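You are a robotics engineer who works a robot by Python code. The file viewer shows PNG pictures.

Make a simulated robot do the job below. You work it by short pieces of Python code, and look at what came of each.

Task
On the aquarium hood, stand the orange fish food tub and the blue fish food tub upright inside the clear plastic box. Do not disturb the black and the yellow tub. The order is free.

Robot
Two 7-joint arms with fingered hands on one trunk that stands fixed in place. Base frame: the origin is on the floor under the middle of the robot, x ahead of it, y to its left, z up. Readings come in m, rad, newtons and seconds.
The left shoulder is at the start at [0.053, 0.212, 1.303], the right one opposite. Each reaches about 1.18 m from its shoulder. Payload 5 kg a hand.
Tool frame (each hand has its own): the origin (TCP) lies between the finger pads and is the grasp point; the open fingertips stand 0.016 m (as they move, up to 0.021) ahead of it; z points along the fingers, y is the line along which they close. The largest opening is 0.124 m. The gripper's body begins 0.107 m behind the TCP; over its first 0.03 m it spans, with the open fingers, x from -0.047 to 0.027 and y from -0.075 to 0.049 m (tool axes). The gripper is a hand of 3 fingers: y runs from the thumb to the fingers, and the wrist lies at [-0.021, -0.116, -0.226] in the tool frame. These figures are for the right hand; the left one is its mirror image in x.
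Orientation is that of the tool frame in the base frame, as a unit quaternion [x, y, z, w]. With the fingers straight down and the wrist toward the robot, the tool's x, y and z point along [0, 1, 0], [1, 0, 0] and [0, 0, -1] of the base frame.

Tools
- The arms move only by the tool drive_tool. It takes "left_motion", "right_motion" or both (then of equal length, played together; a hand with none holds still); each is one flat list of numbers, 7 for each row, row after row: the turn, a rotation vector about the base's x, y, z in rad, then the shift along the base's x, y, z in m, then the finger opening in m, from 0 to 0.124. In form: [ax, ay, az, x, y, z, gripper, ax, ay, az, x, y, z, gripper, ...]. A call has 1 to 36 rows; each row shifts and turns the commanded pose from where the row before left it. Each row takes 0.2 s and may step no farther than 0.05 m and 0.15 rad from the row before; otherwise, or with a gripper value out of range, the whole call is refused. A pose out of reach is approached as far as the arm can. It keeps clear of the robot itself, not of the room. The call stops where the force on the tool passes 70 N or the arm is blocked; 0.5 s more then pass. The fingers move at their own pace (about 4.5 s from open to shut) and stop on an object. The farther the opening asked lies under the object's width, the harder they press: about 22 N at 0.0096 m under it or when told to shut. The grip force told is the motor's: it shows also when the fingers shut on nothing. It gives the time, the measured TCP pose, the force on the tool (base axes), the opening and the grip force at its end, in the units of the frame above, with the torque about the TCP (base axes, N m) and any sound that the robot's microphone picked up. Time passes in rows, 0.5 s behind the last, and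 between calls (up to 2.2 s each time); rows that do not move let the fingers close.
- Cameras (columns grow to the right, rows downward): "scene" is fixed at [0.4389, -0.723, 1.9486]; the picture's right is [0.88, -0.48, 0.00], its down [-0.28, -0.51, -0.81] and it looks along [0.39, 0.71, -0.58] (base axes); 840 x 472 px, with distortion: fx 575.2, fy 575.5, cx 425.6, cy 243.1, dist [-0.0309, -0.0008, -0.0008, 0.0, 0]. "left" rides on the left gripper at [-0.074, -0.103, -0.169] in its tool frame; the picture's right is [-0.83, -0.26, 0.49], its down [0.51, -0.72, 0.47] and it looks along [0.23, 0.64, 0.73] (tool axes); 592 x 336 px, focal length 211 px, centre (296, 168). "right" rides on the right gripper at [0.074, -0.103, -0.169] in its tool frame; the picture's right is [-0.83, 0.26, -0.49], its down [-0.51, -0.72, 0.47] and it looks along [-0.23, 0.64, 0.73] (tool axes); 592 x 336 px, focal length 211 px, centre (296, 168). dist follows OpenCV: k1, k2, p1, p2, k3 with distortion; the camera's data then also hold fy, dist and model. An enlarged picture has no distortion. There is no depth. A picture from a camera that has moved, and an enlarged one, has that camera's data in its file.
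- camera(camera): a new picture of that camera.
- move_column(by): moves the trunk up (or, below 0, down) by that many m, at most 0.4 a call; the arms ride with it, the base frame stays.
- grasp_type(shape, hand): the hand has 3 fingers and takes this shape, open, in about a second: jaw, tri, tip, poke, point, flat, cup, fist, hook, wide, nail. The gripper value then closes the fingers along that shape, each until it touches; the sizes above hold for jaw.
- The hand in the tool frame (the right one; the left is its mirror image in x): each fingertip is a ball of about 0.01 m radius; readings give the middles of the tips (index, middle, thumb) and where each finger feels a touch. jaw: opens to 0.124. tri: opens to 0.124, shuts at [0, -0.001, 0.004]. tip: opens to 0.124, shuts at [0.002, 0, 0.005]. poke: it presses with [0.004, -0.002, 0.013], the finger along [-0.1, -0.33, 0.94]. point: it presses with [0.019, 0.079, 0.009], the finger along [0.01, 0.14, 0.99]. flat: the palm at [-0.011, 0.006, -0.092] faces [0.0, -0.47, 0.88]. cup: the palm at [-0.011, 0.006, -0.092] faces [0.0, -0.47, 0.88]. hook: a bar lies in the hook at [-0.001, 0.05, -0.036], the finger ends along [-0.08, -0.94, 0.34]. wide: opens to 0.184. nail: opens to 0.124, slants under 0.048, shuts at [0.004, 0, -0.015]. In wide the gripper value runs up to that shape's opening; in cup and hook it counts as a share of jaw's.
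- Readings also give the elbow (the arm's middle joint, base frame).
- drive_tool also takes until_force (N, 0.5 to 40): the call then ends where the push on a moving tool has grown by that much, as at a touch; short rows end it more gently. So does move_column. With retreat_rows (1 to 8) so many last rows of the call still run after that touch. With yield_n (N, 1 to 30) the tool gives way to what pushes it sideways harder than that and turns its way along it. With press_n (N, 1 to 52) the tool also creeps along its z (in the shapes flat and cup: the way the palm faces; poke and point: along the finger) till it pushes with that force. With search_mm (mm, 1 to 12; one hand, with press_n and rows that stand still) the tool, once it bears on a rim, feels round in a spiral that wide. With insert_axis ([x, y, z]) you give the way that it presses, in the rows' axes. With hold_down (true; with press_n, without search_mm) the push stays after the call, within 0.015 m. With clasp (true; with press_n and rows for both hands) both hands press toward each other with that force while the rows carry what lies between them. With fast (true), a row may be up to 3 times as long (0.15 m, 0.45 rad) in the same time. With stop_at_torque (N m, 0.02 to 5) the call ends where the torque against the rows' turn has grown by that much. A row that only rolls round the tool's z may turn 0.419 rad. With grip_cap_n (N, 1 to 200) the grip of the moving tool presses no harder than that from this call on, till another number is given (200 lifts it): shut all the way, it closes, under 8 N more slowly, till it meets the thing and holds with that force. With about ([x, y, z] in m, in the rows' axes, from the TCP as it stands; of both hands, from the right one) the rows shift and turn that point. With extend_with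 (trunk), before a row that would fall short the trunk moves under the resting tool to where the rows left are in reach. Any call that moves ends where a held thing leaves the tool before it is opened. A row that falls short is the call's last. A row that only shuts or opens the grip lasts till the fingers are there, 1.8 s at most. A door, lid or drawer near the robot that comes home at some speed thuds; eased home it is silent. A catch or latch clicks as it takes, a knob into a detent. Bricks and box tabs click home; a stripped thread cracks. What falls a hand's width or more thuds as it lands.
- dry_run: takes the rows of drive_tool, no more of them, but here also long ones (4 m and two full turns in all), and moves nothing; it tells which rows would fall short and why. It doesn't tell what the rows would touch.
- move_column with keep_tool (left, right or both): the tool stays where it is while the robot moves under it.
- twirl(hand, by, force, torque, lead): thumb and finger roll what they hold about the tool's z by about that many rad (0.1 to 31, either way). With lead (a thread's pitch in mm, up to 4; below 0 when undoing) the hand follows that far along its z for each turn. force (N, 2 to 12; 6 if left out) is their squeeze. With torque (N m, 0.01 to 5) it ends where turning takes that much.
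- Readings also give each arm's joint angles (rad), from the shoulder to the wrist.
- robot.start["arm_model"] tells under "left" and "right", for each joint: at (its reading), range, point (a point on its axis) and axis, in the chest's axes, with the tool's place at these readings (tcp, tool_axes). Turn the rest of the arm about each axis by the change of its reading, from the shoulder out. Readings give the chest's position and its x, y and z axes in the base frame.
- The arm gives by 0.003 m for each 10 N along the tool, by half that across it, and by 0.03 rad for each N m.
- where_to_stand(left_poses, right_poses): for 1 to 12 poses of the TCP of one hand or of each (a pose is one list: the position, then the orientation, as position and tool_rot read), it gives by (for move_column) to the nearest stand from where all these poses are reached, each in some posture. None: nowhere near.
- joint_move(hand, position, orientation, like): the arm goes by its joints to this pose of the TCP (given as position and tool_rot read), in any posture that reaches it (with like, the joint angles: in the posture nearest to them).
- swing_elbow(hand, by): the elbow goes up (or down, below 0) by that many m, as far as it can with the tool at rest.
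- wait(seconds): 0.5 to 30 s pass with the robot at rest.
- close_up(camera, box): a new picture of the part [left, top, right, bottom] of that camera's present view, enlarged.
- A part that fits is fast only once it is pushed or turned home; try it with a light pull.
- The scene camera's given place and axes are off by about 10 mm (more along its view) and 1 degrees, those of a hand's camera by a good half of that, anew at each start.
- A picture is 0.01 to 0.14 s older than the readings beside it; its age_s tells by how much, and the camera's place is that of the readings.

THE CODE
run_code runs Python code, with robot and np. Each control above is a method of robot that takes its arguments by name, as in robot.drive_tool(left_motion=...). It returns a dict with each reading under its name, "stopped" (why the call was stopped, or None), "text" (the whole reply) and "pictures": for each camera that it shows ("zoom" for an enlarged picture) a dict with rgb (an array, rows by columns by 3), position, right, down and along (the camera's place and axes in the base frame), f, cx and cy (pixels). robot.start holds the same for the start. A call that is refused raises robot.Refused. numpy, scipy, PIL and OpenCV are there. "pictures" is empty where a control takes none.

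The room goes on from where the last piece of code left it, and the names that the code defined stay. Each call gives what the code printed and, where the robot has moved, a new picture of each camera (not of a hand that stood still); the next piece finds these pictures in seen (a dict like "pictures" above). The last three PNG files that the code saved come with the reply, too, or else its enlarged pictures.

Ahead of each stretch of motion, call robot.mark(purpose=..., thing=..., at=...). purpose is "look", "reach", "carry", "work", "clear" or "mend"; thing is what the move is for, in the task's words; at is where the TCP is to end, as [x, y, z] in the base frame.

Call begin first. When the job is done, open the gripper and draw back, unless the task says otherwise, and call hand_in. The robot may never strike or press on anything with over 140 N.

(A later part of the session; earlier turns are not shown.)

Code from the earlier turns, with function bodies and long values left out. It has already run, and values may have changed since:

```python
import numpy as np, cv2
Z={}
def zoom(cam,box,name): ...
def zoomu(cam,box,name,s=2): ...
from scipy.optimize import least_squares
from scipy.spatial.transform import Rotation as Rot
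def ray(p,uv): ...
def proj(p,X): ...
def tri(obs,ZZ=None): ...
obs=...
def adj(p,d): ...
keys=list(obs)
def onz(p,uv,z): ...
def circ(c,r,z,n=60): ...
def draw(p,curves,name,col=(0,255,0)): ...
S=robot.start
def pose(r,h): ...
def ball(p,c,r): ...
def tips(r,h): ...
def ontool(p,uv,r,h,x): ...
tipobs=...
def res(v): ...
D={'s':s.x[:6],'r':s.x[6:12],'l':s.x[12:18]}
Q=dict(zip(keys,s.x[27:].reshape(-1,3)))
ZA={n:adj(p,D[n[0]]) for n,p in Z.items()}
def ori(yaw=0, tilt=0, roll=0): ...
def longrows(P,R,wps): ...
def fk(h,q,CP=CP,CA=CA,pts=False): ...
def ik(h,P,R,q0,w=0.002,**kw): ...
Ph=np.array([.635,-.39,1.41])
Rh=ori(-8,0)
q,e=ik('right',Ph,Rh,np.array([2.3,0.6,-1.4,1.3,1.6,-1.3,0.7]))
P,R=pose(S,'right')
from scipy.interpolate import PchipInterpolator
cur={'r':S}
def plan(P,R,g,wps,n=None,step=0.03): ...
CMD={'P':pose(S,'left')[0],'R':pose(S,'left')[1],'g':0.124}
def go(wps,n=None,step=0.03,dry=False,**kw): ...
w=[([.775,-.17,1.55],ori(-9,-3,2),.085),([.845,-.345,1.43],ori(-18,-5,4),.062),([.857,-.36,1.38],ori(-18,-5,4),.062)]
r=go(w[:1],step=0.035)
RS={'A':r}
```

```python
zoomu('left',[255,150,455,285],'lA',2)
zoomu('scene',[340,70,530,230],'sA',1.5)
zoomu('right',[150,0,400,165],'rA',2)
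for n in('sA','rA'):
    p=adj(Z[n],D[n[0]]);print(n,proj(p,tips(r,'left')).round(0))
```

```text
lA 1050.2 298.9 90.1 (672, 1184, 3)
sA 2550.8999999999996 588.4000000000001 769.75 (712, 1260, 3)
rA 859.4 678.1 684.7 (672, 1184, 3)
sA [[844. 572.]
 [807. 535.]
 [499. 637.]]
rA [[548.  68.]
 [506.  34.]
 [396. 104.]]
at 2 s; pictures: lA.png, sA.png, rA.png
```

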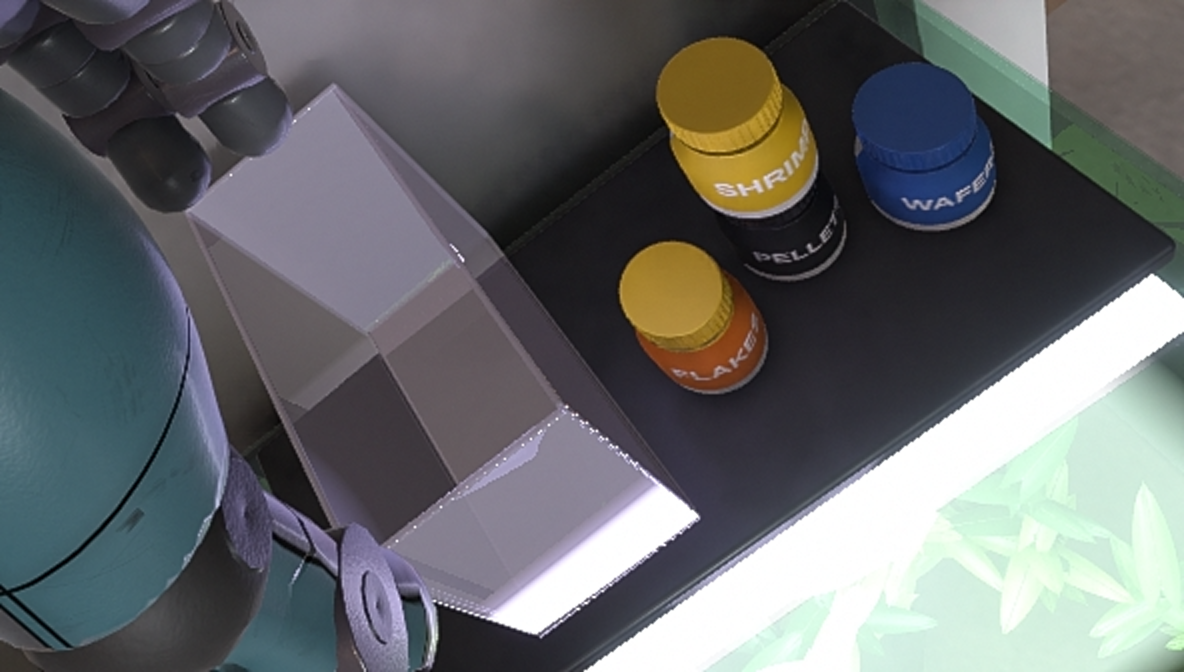

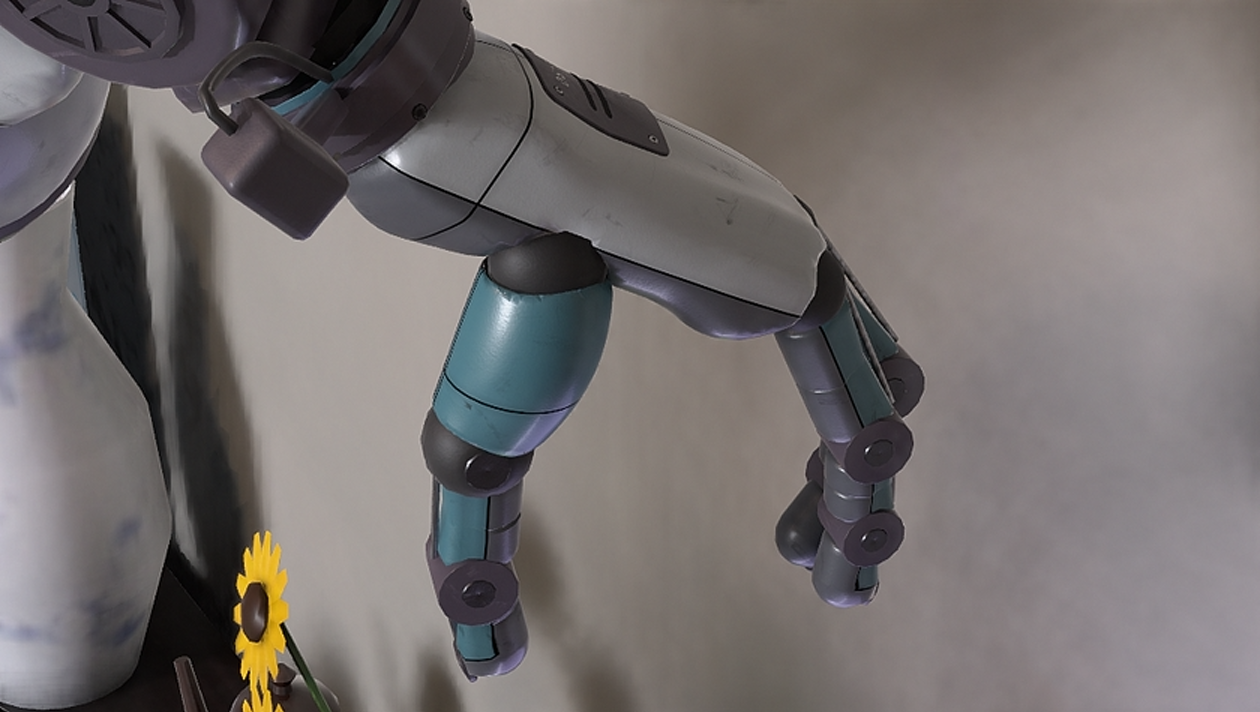

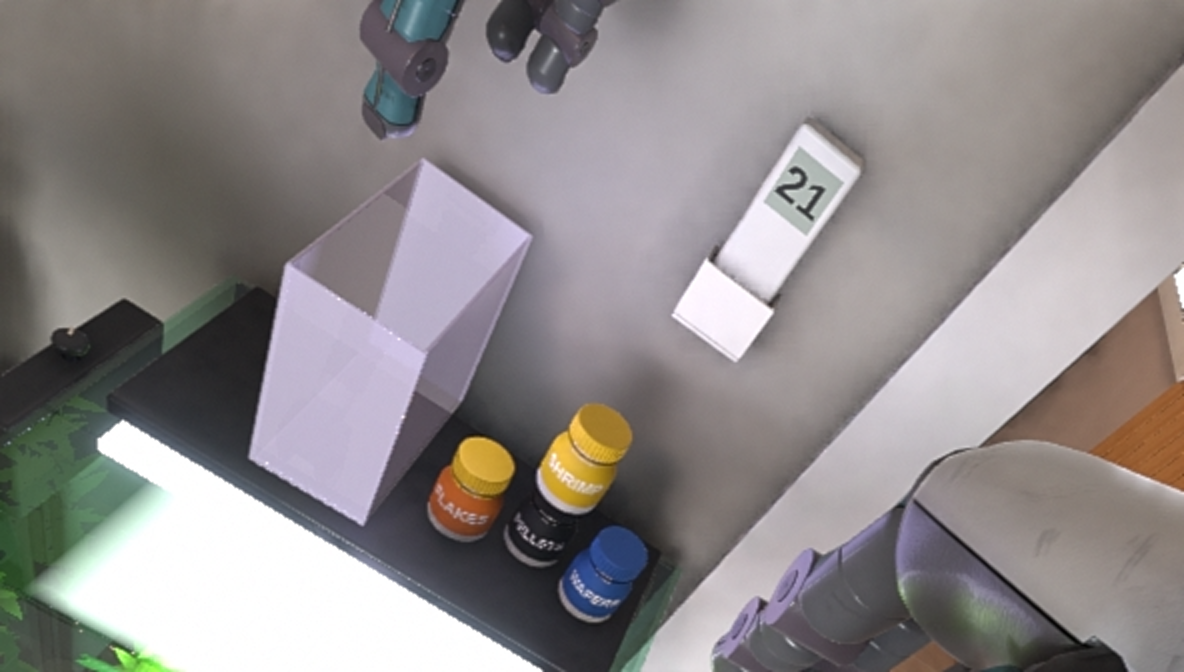

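```python
r=go([([.84,-.335,1.44],ori(-18,-5,4),.06),([.857,-.36,1.375],ori(-18,-5,4),.06)],step=0.035);RS['B']=r
zoomu('left',[200,90,480,300],'lB',2)
zoomu('scene',[440,200,630,400],'sB',1.5)
zoomu('right',[230,20,360,160],'rB',2)
for n in('sB','rB'):
    p=adj(Z[n],D[n[0]]);print(n,proj(p,tips(r,'left')).round(0))
```

```text
time: 5.3
left_position: [0.8566, -0.3594, 1.3765]
left_tool_rot: [0.81, 0.584, 0.052, 0.016]
left_contact_force: [0.3, -0.2, 0.2]
left_ft_torque: [-0.01, 0.01, 0.03]
left_grip_width: 0.0595
left_finger_force: 0.0
left_shape: jaw
left_fingertips: [[-0.0083, 0.0394, 0.0046], [0.0158, 0.039, 0.0047], [0.0004, -0.0402, 0.0038]]
left_joint angles: [2.323, -0.344, -1.52, 0.571, 1.36, -1.267, 0.628]
left_elbow: [0.4577, 0.0161, 1.4676]
left joints allow a turn about the tool's z of: [0.698, -0.175]
trunk travel left (down, up): [-0.491, 0.072]
chest position: [0.0335, 0.001, 1.3102]
err [-0.0004  0.0006  0.0015] [-0.0039  0.0016 -0.0044]
lB 675.2 451.7 250.1 (672, 1184, 3)
sB 2035.1999999999998 240.39999999999998 152.95 (712, 1260, 3)
rB 1012.8 597.3 710.9 (672, 1184, 3)
sB [[859. 600.]
 [831. 549.]
 [642. 622.]]
rB [[648. 450.]
 [622. 421.]
 [564. 494.]]
at 5 s; pictures: scene, left, lB.png, sB.png, rB.png
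```

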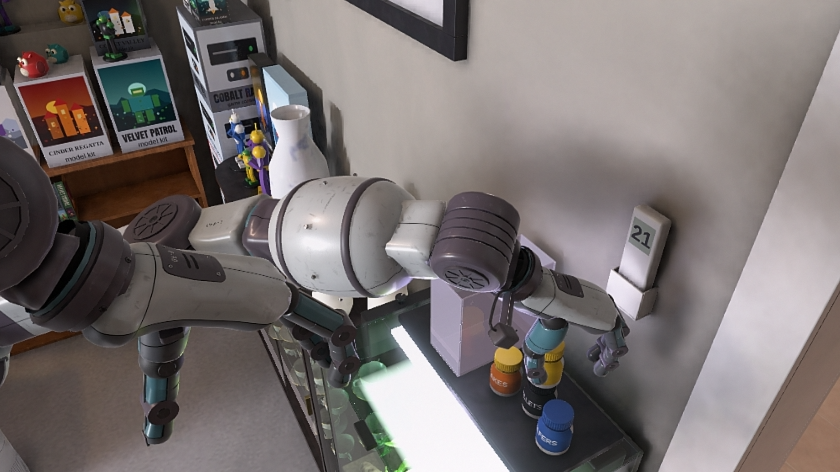

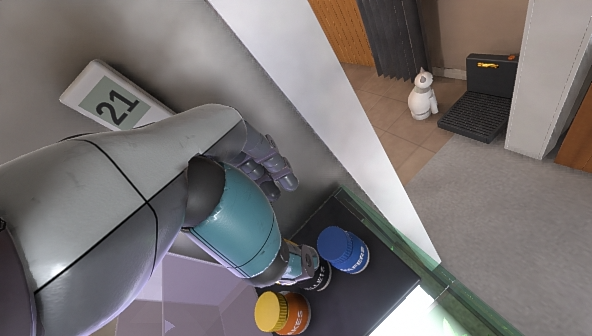

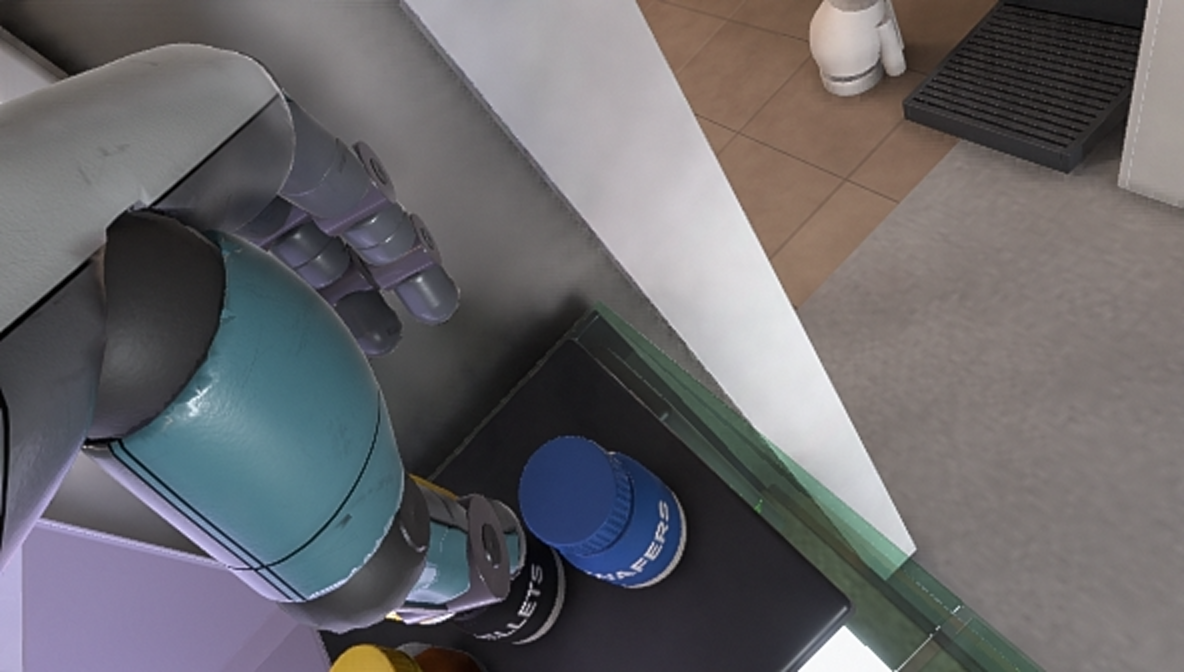

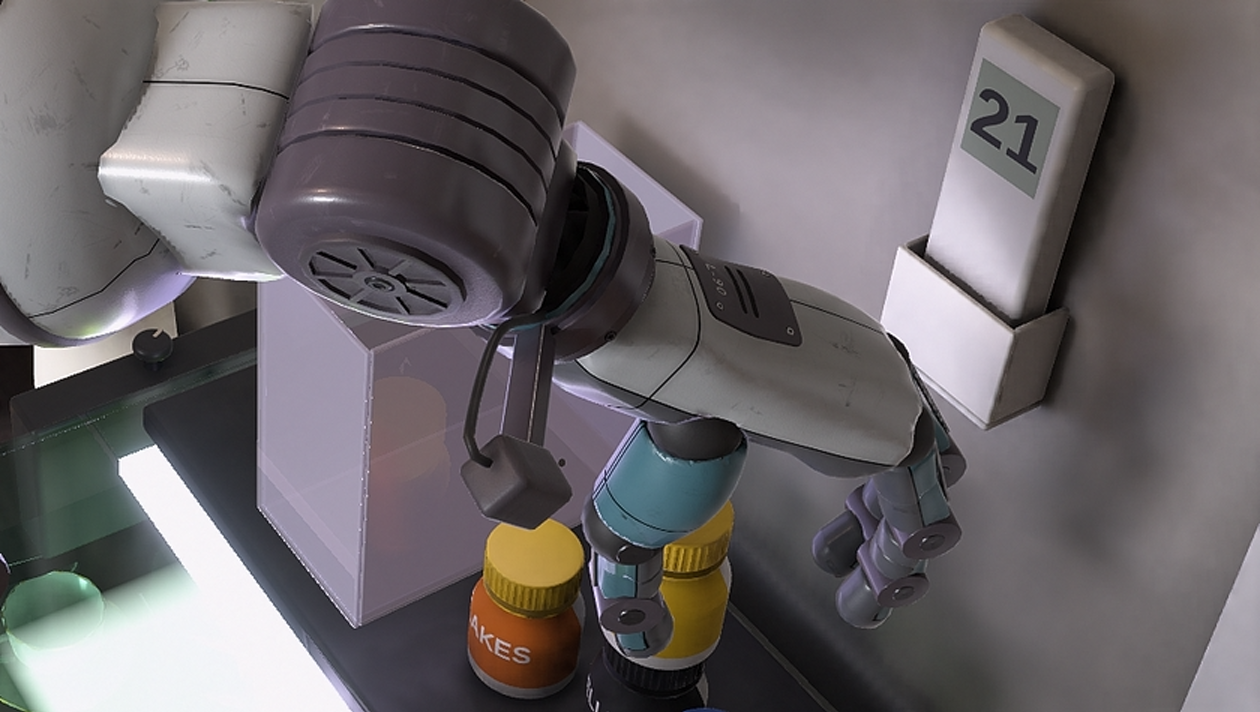

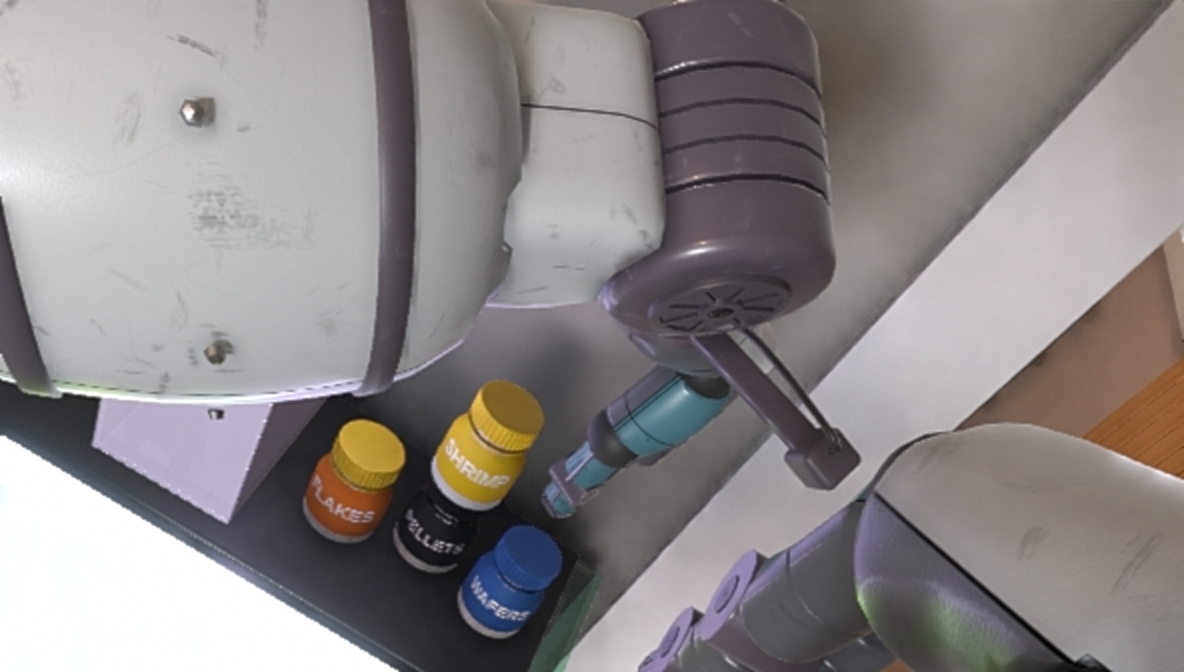

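```python
zoomu('left',[225,210,425,336],'lB2',2)
zoomu('scene',[505,295,655,400],'sB2',1.5)
zoomu('left',[225,115,365,215],'lB3',2)
```

```text
lB2 1125.4 437.9 -223.5 (672, 1184, 3)
sB2 3856.7999999999997 -411.5 -348.5 (712, 1260, 3)
lB3 1417.8 599.3 356.7 (672, 1184, 3)
at 5 s; pictures: lB2.png, sB2.png, lB3.png
```

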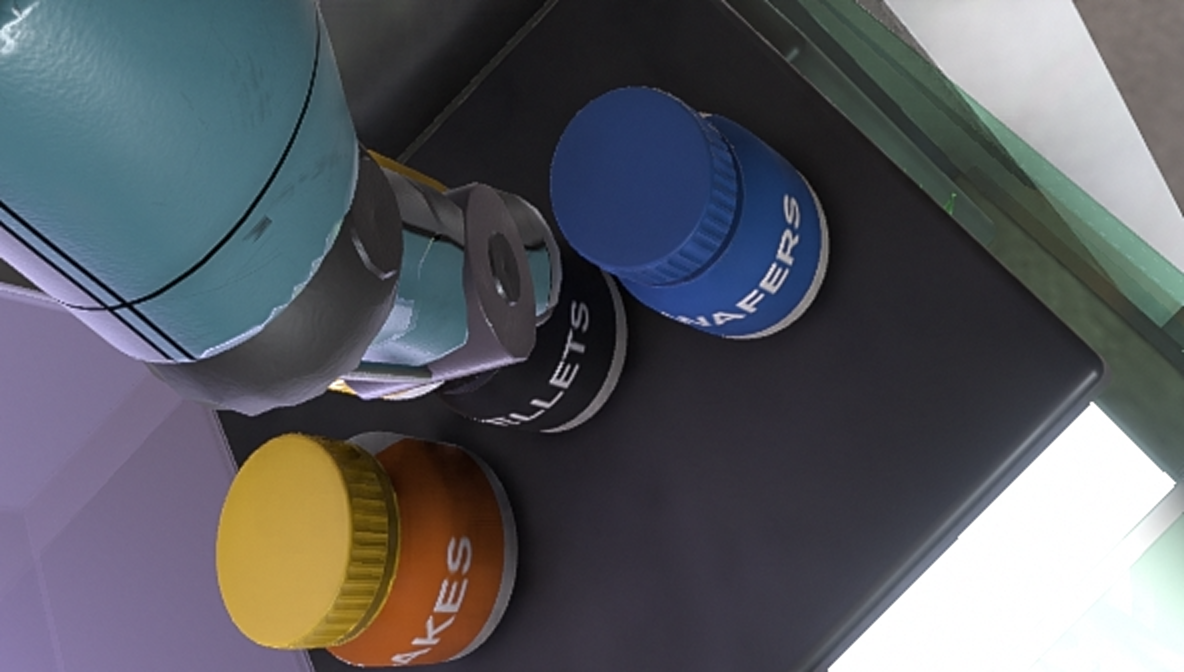

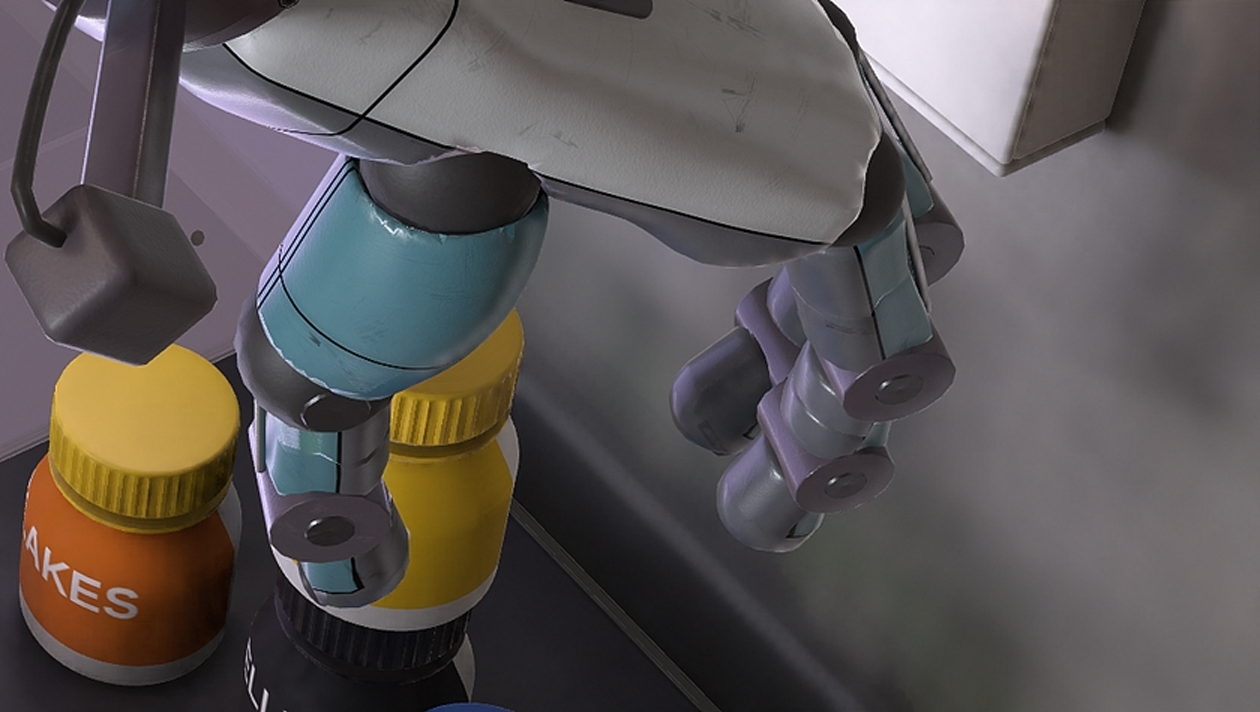

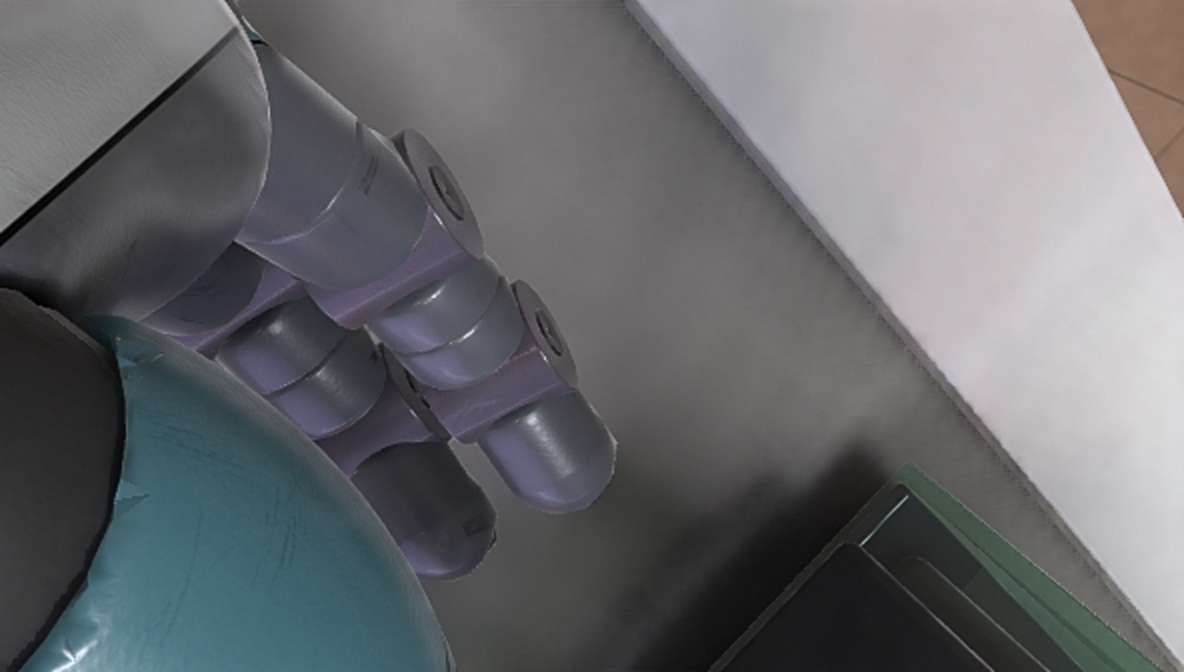

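```python
def adjc(p,d):
    M=np.array([p['right'],p['down'],p['along']]).T
    return adj(p,np.r_[M@d[:3],M@d[3:]])
obs['or'].update(lA=(671,289),lB2=(284,540));obs['bl'].update(lA=(914,108),lB2=(631,177));obs['ye'].update(lA=(716,85))
obs['TFR'].update(lA=(334,83));obs['TNR'].update(lA=(564,406));obs['BNR'].update(lA=(701,518));obs['BNL'].update(lA=(541,637));obs['TFL'].update(lA=(184,213))
RS['S']=S
tob=[(n,'S',h,i,uv,(6 if (n[0]=='s' or i==2) else 3)) for n,h,i,uv in tipobs]
tob+=[('sA','A','left',0,(845,576),3),('sA','A','left',1,(807,537),3),('sA','A','left',2,(494,643),4),
('rA','A','left',0,(546,75),2),('rA','A','left',1,(505,42),2),('rA','A','left',2,(395,111),3),
('lA','A','left',0,(252,116),4),('lA','A','left',1,(168,170),4),
('sB2','B','left',0,(769,501),4),('sB2','B','left',1,(719,406),4),('sB2','B','left',2,(354,552),6),
('lB3','B','left',0,(558,456),5),('lB3','B','left',1,(439,522),5),('rB','B','left',2,(563,498),4)]
def solve():
    global D,Q,ZA,keys
    keys=list(obs)
    def res(v,pr=False):
        D={'s':v[:6],'r':v[6:12],'l':v[12:18]};off=v[18:27].reshape(3,3);P=v[27:].reshape(-1,3)
        C={n:adjc(p,D[n[0]]) for n,p in Z.items()}
        out=[]
        for k,X in zip(keys,P):
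            for n,uv in obs[k].items():
                e=(proj(C[n],X)[0]-uv);out+=list(e/2)
                if pr and np.abs(e).max()>3:print('  res',k,n,e.round(1))
        for n,st,h,i,uv,sg in tob:
            Pp,R=pose(RS[st],h);X=tips(RS[st],h)[i]+R@(off[i]*([-1,1,1] if h=='left' else 1))
            e=(proj(C[n],X)[0]-uv);out+=list(e/sg)
            if pr and np.abs(e/sg).max()>1.5:print('  res tip',n,i,e.round(1))
        out+=list(v[:3]/0.01)+list(v[3:6]/0.012)+list(v[6:9]/0.004)+list(v[9:12]/0.007)+list(v[12:15]/0.004)+list(v[15:18]/0.007)+list(off.ravel()/0.001)
        Q=dict(zip(keys,P))
        zt=np.mean([Q[k][2] for k in('TNL','TNR','TFL','TFR')])
        out+=[(Q[k][2]-zt)/0.0007 for k in('TNL','TNR','TFL','TFR')]
        out+=list((Q['TNL'][:2]-Q['BNL'][:2])/0.001)+list((Q['TNR'][:2]-Q['BNR'][:2])/0.001)+[(Q['BNL'][2]-Q['BNR'][2])/0.0007,(Q['or'][2]-Q['bl'][2])/0.0007]
        return np.array(out)
    v0=np.r_[np.zeros(27),np.concatenate([tri(obs[k]) for k in keys])]
    s=least_squares(res,v0);print(s.cost,s.x[:18].reshape(3,6).round(4),s.x[18:27].round(4));res(s.x,True)
    sd=np.sqrt(np.diag(np.linalg.inv(s.jac.T@s.jac)))
    D={'s':s.x[:6],'r':s.x[6:12],'l':s.x[12:18]}
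    Q=dict(zip(keys,s.x[27:].reshape(-1,3)))
    for k,e in zip(keys,sd[27:].reshape(-1,3)):print(k,Q[k].round(4),e.round(4))
    ZA={n:adjc(p,D[n[0]]) for n,p in Z.items()}
solve()
def toolcam(n,st):
    p=dict(adjc(Z[n],D[n[0]]));P,R=pose(RS[st],'left');p['position']=R.T@(p['position']-P)
    for a in('right','down','along'):p[a]=R.T@p[a]
    return p
T={n:toolcam(n,'B') for n in('sB2','lB3','lB2','sB','rB')}
for k,o in dict(iPIP=dict(sB2=(900,389),lB3=(446,190)),iDIP=dict(sB2=(846,483),lB3=(548,331)),th2=dict(sB2=(329,530),lB2=(503,266)),th1=dict(sB2=(331,411),lB2=(375,235))).items():print(k,tri(o,T).round(4))
print('mPIP',ontool(ZA['sB2'],(912,247),RS['B'],'left',0.008).round(4),ontool(ZA['sA'],(892,383),RS['A'],'left',0.008).round(4))
print('mDIP',ontool(ZA['lB3'],(417,392),RS['B'],'left',0.006).round(4))
cs=[]
for k in('or','bl'):
    c=Q[k];cs+=[circ(c,0.021,c[2]),circ(c,0.021,c[2]-0.015),circ(c,0.025,c[2]-0.070)]
draw(ZA['lB2'],cs,'o1.png')
```

```text
68.29016917007647 [[ 0.0012 -0.007   0.0167 -0.0061  0.0048  0.0042]
 [-0.0038 -0.005  -0.0067 -0.0027 -0.002  -0.0006]
 [-0.0041 -0.0011  0.0026  0.0127  0.0173  0.0137]] [ 0.0003 -0.0005 -0.      0.0007  0.     -0.0001  0.     -0.0005  0.0008]
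  res TNR lA [-3.8  1. ]
  res TFR lA [-3.3  1.6]
  res or lA [-4.7  0.9]
  res ye lA [-5.9  1.6]
  res bl lA [-6.6  0. ]
  res bl lB2 [ 3.7 -2. ]
  res tip lh 0 [7.2 1.5]
  res tip lh 1 [4.8 0.2]
  res tip lh 2 [ 8.9 -9.8]
  res tip rA 1 [ 0.5 -3.4]
  res tip lA 0 [-9.1 -0.1]
TNL [ 0.7997 -0.0956  1.3827] [0.0011 0.0009 0.0011]
TNR [ 0.8011 -0.1851  1.3828] [0.001  0.0008 0.0011]
TFL [ 0.9769 -0.0943  1.3831] [0.0014 0.0011 0.0012]
TFR [ 0.9778 -0.1832  1.3836] [0.0013 0.0009 0.0012]
BNL [ 0.7997 -0.0959  1.213 ] [0.0012 0.001  0.0015]
BNR [ 0.8007 -0.1849  1.213 ] [0.0011 0.0009 0.0015]
or [ 0.8566 -0.2369  1.285 ] [0.0011 0.0008 0.0012]
ye [ 0.8757 -0.2974  1.3559] [0.0011 0.0007 0.0012]
bl [ 0.8555 -0.357   1.2849] [0.0011 0.0007 0.0013]
hold1 [ 0.9686 -0.3556  1.4041] [0.0019 0.0011 0.0018]
hold2 [ 0.968  -0.2975  1.4046] [0.0019 0.0012 0.0018]
hoodNL [ 0.7848 -0.0021  1.2101] [0.0021 0.0024 0.0031]
knob [0.8129 0.0445 1.2066] [0.0018 0.002  0.0025]
iPIP [-0.0225  0.0517 -0.0431]
iDIP [-0.0191  0.0475 -0.012 ]
th2 [-0.01   -0.0505 -0.018 ]
th1 [-0.0114 -0.053  -0.0554]
mPIP [ 0.008   0.0685 -0.0427] [ 0.008   0.0734 -0.0464]
mDIP [ 0.006   0.0531 -0.0105]
at 5 s; pictures: o1.png
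```

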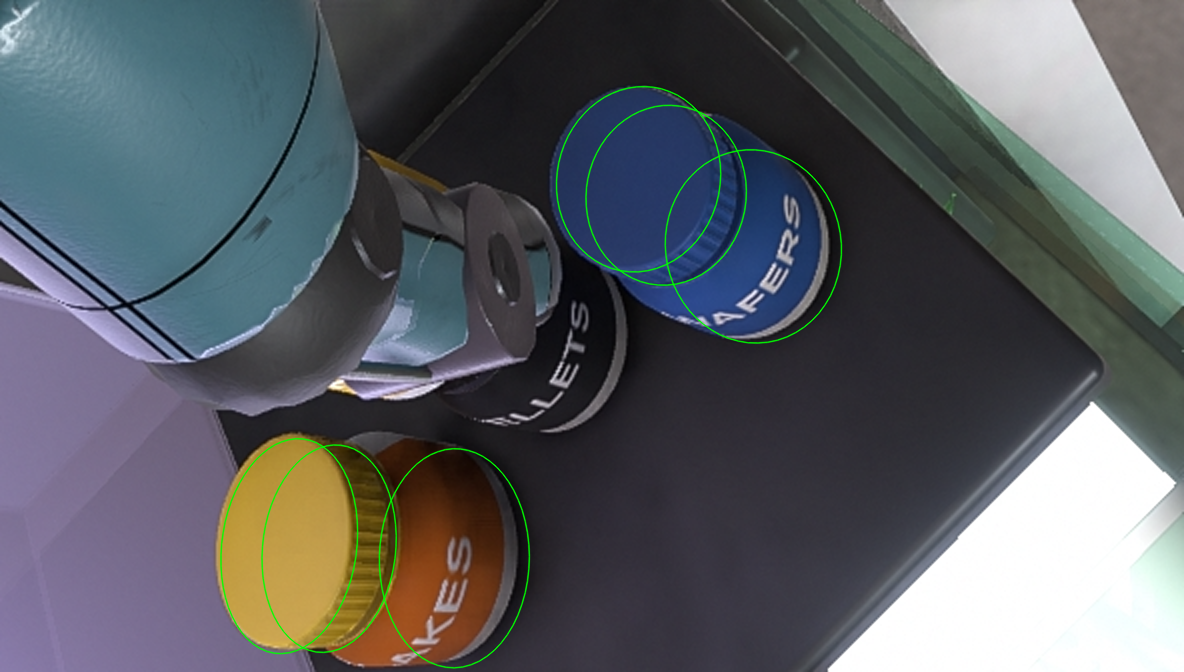

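```python
stof={}
def st_of(n):
    if n in stof:return stof[n]
    return n[1] if n[1] in RS and n[1].isupper() else 'S'
def solve():
    global D,Q,ZA,keys,NU,PC
    keys=list(obs);sts=list(RS);ns=len(sts)
    used=set(n for o in obs.values() for n in o)|set(t[0] for t in tob)
    def cams(v,names):
        D={'s':v[:6],'r':v[6:12],'l':v[12:18]};NU=dict(zip(sts,v[27:27+6*ns].reshape(-1,6)));C={}
        for n in names:
            p=adjc(Z[n],D[n[0]])
            if n[0]=='l':
                nu=NU[st_of(n)];P=pose(RS[st_of(n)],'left')[0]
                p=adj(p,np.r_[nu[:3]+np.cross(nu[3:],p['position']-P),nu[3:]])
            C[n]=p
        PC={s_:(pose(RS[s_],'left')[0]+NU[s_][:3],Rot.from_rotvec(NU[s_][3:]).as_matrix()@pose(RS[s_],'left')[1]) for s_ in sts}
        return D,NU,C,PC
    def res(v,pr=False):
        D,NU,C,PC=cams(v,used);off=v[18:27].reshape(3,3);P=v[27+6*ns:].reshape(-1,3);out=[]
        for k,X in zip(keys,P):
            for n,uv in obs[k].items():
                e=(proj(C[n],X)[0]-uv);out+=list(e/2)
                if pr and np.abs(e).max()>3:print('  res',k,n,e.round(1))
        for n,st,h,i,uv,sg in tob:
            Pp,R=PC[st] if h=='left' else pose(RS[st],h)
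            X=Pp+R@(np.array(RS[st][h+'_fingertips'][i])+off[i]*([-1,1,1] if h=='left' else 1))
            e=(proj(C[n],X)[0]-uv);out+=list(e/sg)
            if pr and np.abs(e/sg).max()>1.5:print('  res tip',n,i,e.round(1))
        out+=list(v[:3]/[0.008,0.008,0.015])+list(v[3:6]/0.012)+list(v[6:9]/0.005)+list(v[9:12]/0.009)+list(v[12:15]/0.005)+list(v[15:18]/0.009)+list(off.ravel()/0.001)
        for nu in NU.values():out+=list(nu[:3]/0.001)+list(nu[3:]/0.003)
        Q=dict(zip(keys,P))
        zt=np.mean([Q[k][2] for k in('TNL','TNR','TFL','TFR')])
        out+=[(Q[k][2]-zt)/0.0007 for k in('TNL','TNR','TFL','TFR')]
        out+=list((Q['TNL'][:2]-Q['BNL'][:2])/0.001)+list((Q['TNR'][:2]-Q['BNR'][:2])/0.001)+[(Q['BNL'][2]-Q['BNR'][2])/0.0007,(Q['or'][2]-Q['bl'][2])/0.0007]
        return np.array(out)
    v0=np.r_[np.zeros(27+6*ns),np.concatenate([tri(obs[k]) for k in keys])]
    s=least_squares(res,v0);print(s.cost,s.x[:18].reshape(3,6).round(4),s.x[18:27].round(4));res(s.x,True)
    sd=np.sqrt(np.diag(np.linalg.inv(s.jac.T@s.jac)))
    D,NU,ZA,PC=cams(s.x,list(Z));print({k:v.round(4).tolist() for k,v in NU.items()})
    Q=dict(zip(keys,s.x[27+6*ns:].reshape(-1,3)))
    for k,e in zip(keys,sd[27+6*ns:].reshape(-1,3)):print(k,Q[k].round(4),e.round(4))
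solve()
def handcaps(g):
    d=(g-0.06)/2
    iM,iP,iD,iT=[-.012,.034,-.090],[-.011,.0517+.3*d,-.043],[-.009,.0475+.8*d,-.012],[-.0083,.0395+d,.0046]
    mM,mP,mD,mT=[.021,.038,-.094],[.019,.0685+.4*d,-.043],[.017,.053+.85*d,-.0105],[.0158,.0392+d,.0047]
    tB,t1,t2,tT=[-.008,-.027,-.098],[-.001,-.053-.1*d,-.055],[0,-.0505-.7*d,-.018],[0,-.040-d,.004]
    c=[(iM,iP,.012),(iP,iD,.011),(iD,iT,.0098),(mM,mP,.012),(mP,mD,.011),(mD,mT,.0098),(tB,[-.004,-.042,-.073],.021),(tB,t1,.016),(t1,t2,.0118),(t2,tT,.0108)]
    for x in(-.010,.005,.02): c.append(([x,.028,-.098],[x+.008,-.048,-.135],.019))
    for a in np.linspace(0,2*np.pi,12,endpoint=False):
        u=np.cos(a)*np.array([1,0,0])+np.sin(a)*np.array([0,.8,-.6])
        c.append((np.array([.021,-.074,-.170])+.033*u,np.array([.021,-.09,-.19])+.033*u,.008))
    return [(np.array(a),np.array(b),r) for a,b,r in c]
def handballs(g,P,R):
    o=[];rr=[];ids=[]
    for j,(a,b,r) in enumerate(handcaps(g)):
        for t in np.linspace(0,1,7):o.append(P+R@(a+t*(b-a)));rr.append(r);ids.append(j)
    return np.array(o),np.array(rr),np.array(ids)
def drawhand(n,st,name):
    P,R=PC[st];cs=[]
    for a,b,r in handcaps(RS[st]['left_grip_width']):cs+=[ball(ZA[n],P+R@a,r),ball(ZA[n],P+R@b,r)]
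    draw(ZA[n],cs,name)
drawhand('sB','B','o1.png');drawhand('sA','A','o2.png');drawhand('lB','B','o3.png')
```

```text
32.79773004638065 [[ 0.003  -0.0075  0.0156 -0.0064  0.0024  0.0027]
 [-0.0031 -0.0046 -0.0061 -0.0009 -0.0043 -0.0032]
 [-0.0025 -0.0027  0.0037  0.0067  0.0096  0.0093]] [ 0.0001 -0.0003 -0.0002  0.0004  0.0002 -0.0003 -0.0003 -0.0003  0.0008]
  res tip lh 0 [7.1 1.1]
  res tip lh 1 [ 4.6 -0.3]
  res tip lA 0 [-9.8 -0.3]
{'A': [0.0001, 0.0007, -0.0011, 0.0017, -0.0025, 0.0008], 'B': [0.0002, -0.0004, -0.0001, -0.0006, -0.0005, 0.0003], 'S': [-0.0005, -0.0006, 0.0007, -0.0022, 0.0032, -0.0028]}
TNL [ 0.8    -0.0946  1.3818] [0.0013 0.0011 0.0014]
TNR [ 0.802  -0.184   1.3819] [0.0012 0.001  0.0013]
TFL [ 0.9777 -0.092   1.382 ] [0.0017 0.0014 0.0015]
TFR [ 0.9791 -0.181   1.3824] [0.0016 0.0012 0.0014]
BNL [ 0.8001 -0.0945  1.2117] [0.0014 0.0013 0.0019]
BNR [ 0.8017 -0.1835  1.2116] [0.0014 0.0012 0.0019]
or [ 0.858  -0.2356  1.2828] [0.0014 0.0011 0.0016]
ye [ 0.8775 -0.2961  1.3544] [0.0014 0.001  0.0015]
bl [ 0.8579 -0.3562  1.2825] [0.0015 0.001  0.0017]
hold1 [ 0.9709 -0.3542  1.4026] [0.0022 0.0013 0.002 ]
hold2 [ 0.97   -0.2959  1.4031] [0.0022 0.0014 0.002 ]
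hoodNL [ 7.8500e-01 -3.0000e-04  1.2082e+00] [0.0024 0.0026 0.0034]
knob [0.8126 0.046  1.2053] [0.0021 0.0022 0.0028]
at 5 s; pictures: o1.png, o2.png, o3.png
```

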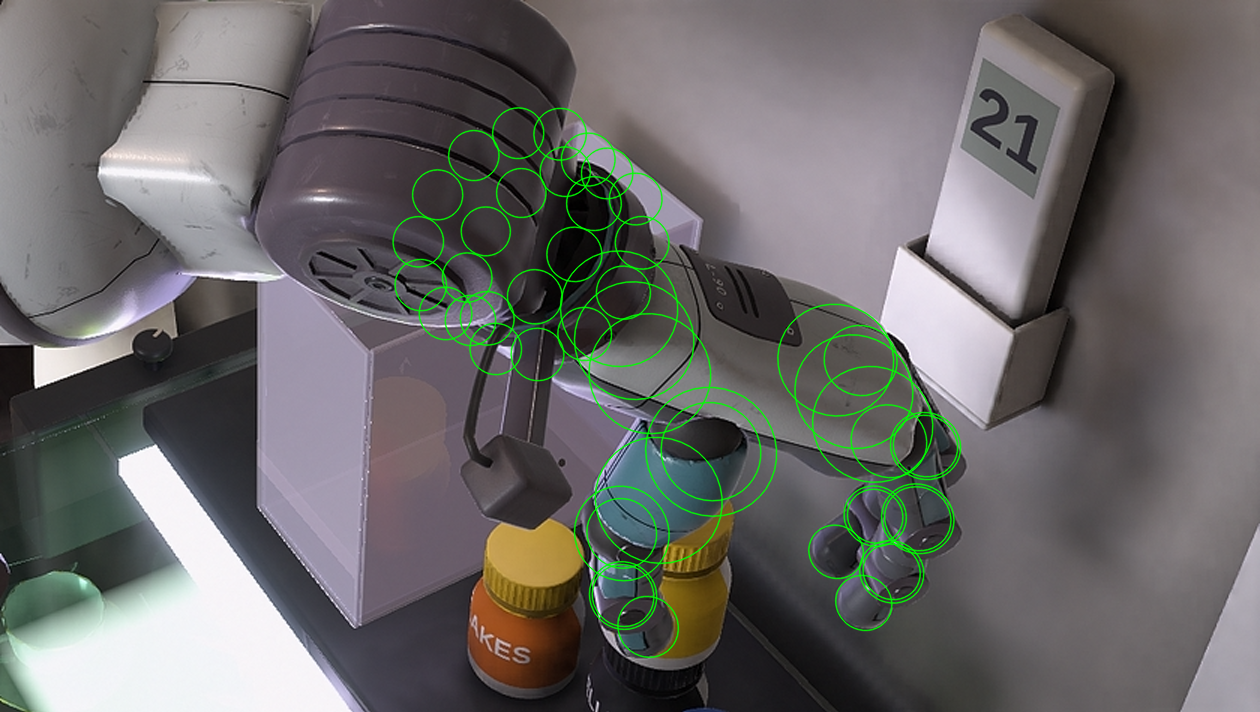

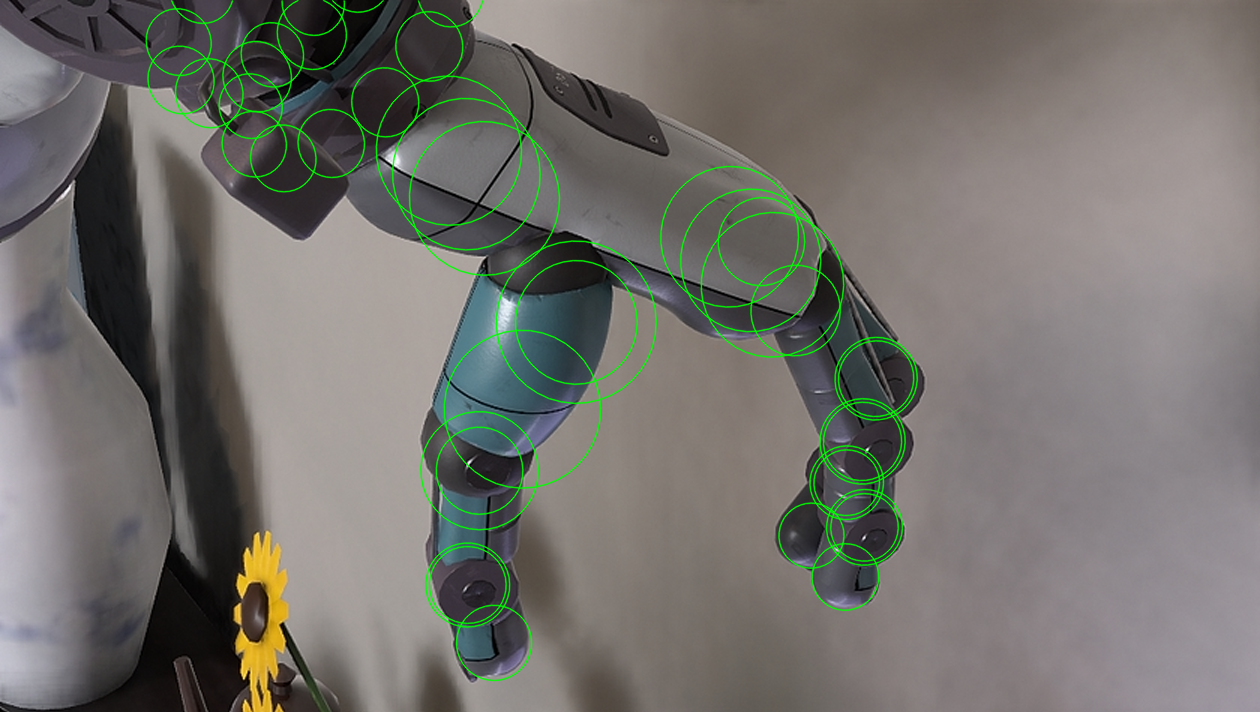

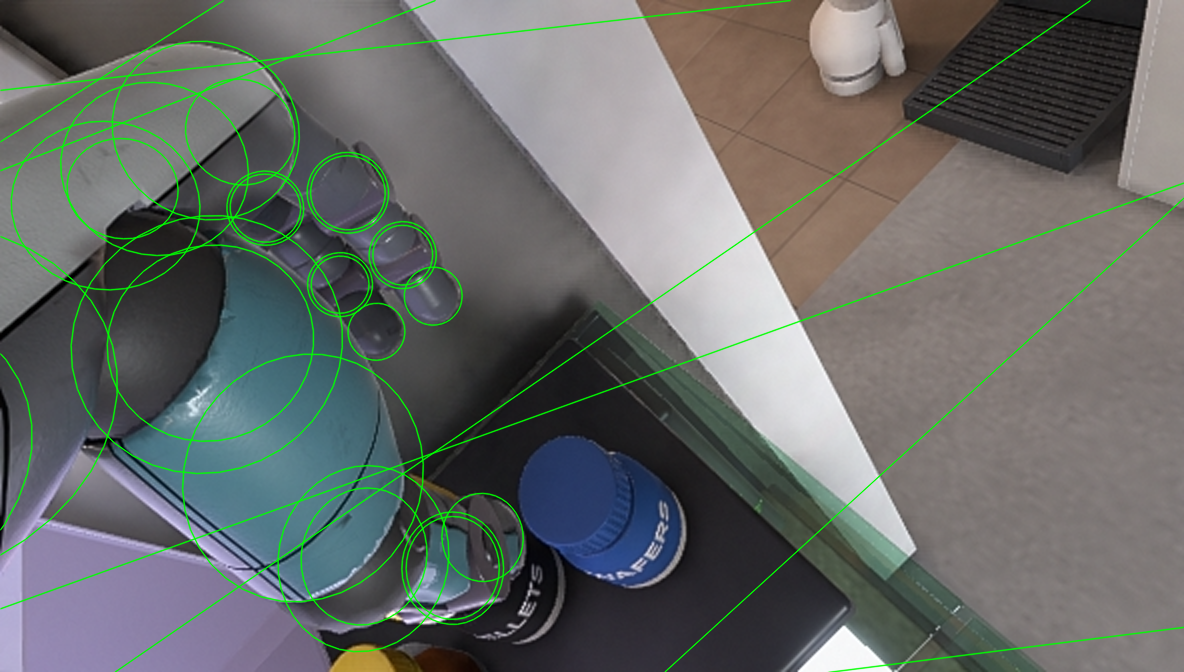

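```python
def d_cyl(X,c,r,z0,z1):
    a=np.linalg.norm(X[:,:2]-c[:2],axis=1)-r;b=np.maximum(z0-X[:,2],X[:,2]-z1)
    return np.minimum(np.maximum(a,b),0)+np.hypot(np.maximum(a,0),np.maximum(b,0))
def d_tub(X,c): return np.minimum(d_cyl(X,c,.0212,c[2]-.022,c[2]),d_cyl(X,c,.025,c[2]-.071,c[2]-.022))
def boxframe():
    c=np.mean([Q[k] for k in('TNL','TNR','TFL','TFR')],axis=0)
    u=(Q['TFL']+Q['TFR']-Q['TNL']-Q['TNR'])/2;v=(Q['TFL']+Q['TNL']-Q['TFR']-Q['TNR'])/2
    L=np.linalg.norm(u[:2]);W=np.linalg.norm(v[:2]);a=np.arctan2(u[1],u[0])
    return c,a,L,W
print(boxframe())
def d_box(X):
    c,a,L,W=boxframe();Y=(X-c)@Rot.from_euler('z',a).as_matrix();t=.003;o={}
    for k,cc,hh in(('near',[-L/2+t/2,0],[t/2,W/2]),('far',[L/2-t/2,0],[t/2,W/2]),('left',[0,W/2-t/2],[L/2,t/2]),('right',[0,-W/2+t/2],[L/2,t/2])):
        q=np.abs(Y-np.r_[cc,-.085])-np.r_[hh,.085]
        o[k]=np.linalg.norm(np.maximum(q,0),axis=1)+np.minimum(q.max(1),0)
    return o
def clear(P,R,g,tubs):
    X,rr,ids=handballs(g,np.array(P),R);o={k:v-rr for k,v in d_box(X).items()}
    for k,c in tubs.items():o[k]=d_tub(X,c)-rr
    return {k:(round(float(v.min())*1000,1),int(ids[v.argmin()])) for k,v in o.items() if v.min()<0.03}
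for yaw in(-12,-18,-24):
  for roll in(4,6):
    Rg=ori(yaw,-8,roll);Pg=Q['bl']+[0,0,-.0075]-Rg@[.003,.001,.0043]
    print(yaw,roll,Pg.round(4),[clear(Pg+[0,0,dz],Rg,.06,dict(ye=Q['ye'],bl=Q['bl'])) for dz in(0,.03,.06)])
```

```text
(array([ 0.88970699, -0.13789443,  1.38201998]), np.float64(0.015589752957796792), np.float64(0.1774529847885364), np.float64(0.08922361169293534))
-12 4 [ 0.8557 -0.3591  1.2789] [{'ye': (22.9, 12), 'bl': (7.3, 9)}, {'ye': (24.6, 5), 'bl': (15.0, 9)}, {'ye': (25.6, 5)}]
-12 6 [ 0.8557 -0.3592  1.2787] [{'ye': (24.8, 5), 'bl': (7.2, 9)}, {'ye': (24.7, 5), 'bl': (15.0, 9)}, {'ye': (25.8, 5)}]
-18 4 [ 0.8554 -0.3588  1.2789] [{'ye': (24.0, 12), 'bl': (7.3, 9)}, {'ye': (28.6, 5), 'bl': (15.0, 9)}, {'ye': (29.5, 5)}]
-18 6 [ 0.8554 -0.3589  1.2787] [{'ye': (27.1, 12), 'bl': (7.2, 9)}, {'ye': (28.7, 5), 'bl': (15.0, 9)}, {'ye': (29.7, 5)}]
-24 4 [ 0.8551 -0.3585  1.2789] [{'ye': (25.1, 12), 'bl': (7.3, 9)}, {'bl': (15.0, 9)}, {}]
-24 6 [ 0.8551 -0.3587  1.2787] [{'ye': (28.1, 12), 'bl': (7.2, 9)}, {'bl': (15.0, 9)}, {}]
at 5 s; pictures: none, as the robot has not moved
```

```python
Rg=ori(-18,-8,4);Pg=Q['bl']+[0,0,-.0075]-Rg@[.003,.001,.0043]
robot.mark(purpose='reach',thing='blue fish food tub',at=Pg.tolist())
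r=go([(Pg+[0,0,.04],Rg,.06),(Pg+[0,0,-.0005],Rg,.06)],step=0.02);RS['C']=r
zoomu('left',[215,130,415,300],'lC',2)
zoomu('scene',[480,330,650,465],'sC',1.5)
zoomu('right',[235,95,320,160],'rC',2)
```

```text
time: 7.2
left_position: [0.8549, -0.3587, 1.2798]
left_tool_rot: [0.808, 0.584, 0.068, 0.036]
left_contact_force: [-0.1, 0.2, 0.1]
left_ft_torque: [-0.01, -0.01, 0.02]
left_grip_width: 0.0595
left_finger_force: 0.1
left_shape: jaw
left_fingertips: [[-0.0083, 0.0394, 0.0046], [0.0158, 0.039, 0.0047], [0.0004, -0.0402, 0.0038]]
left_joint angles: [2.225, -0.225, -1.609, 0.874, 1.229, -1.175, 0.866]
left_elbow: [0.4907, 0.0684, 1.4346]
left joints allow a turn about the tool's z of: [1.047, -0.524]
trunk travel left (down, up): [-0.491, 0.072]
chest position: [0.0333, 0.0009, 1.3101]
err [-0.0005  0.0001  0.0014] [-0.0014  0.0018 -0.0002]
lC 834.0 517.3 150.7 (672, 1184, 3)
sC 2983.95 -99.35000000000001 -451.25 (712, 1260, 3)
rC 2181.4 783.7 755.3 (672, 1184, 3)
at 7 s; pictures: scene, left, lC.png, sC.png, rC.png
```

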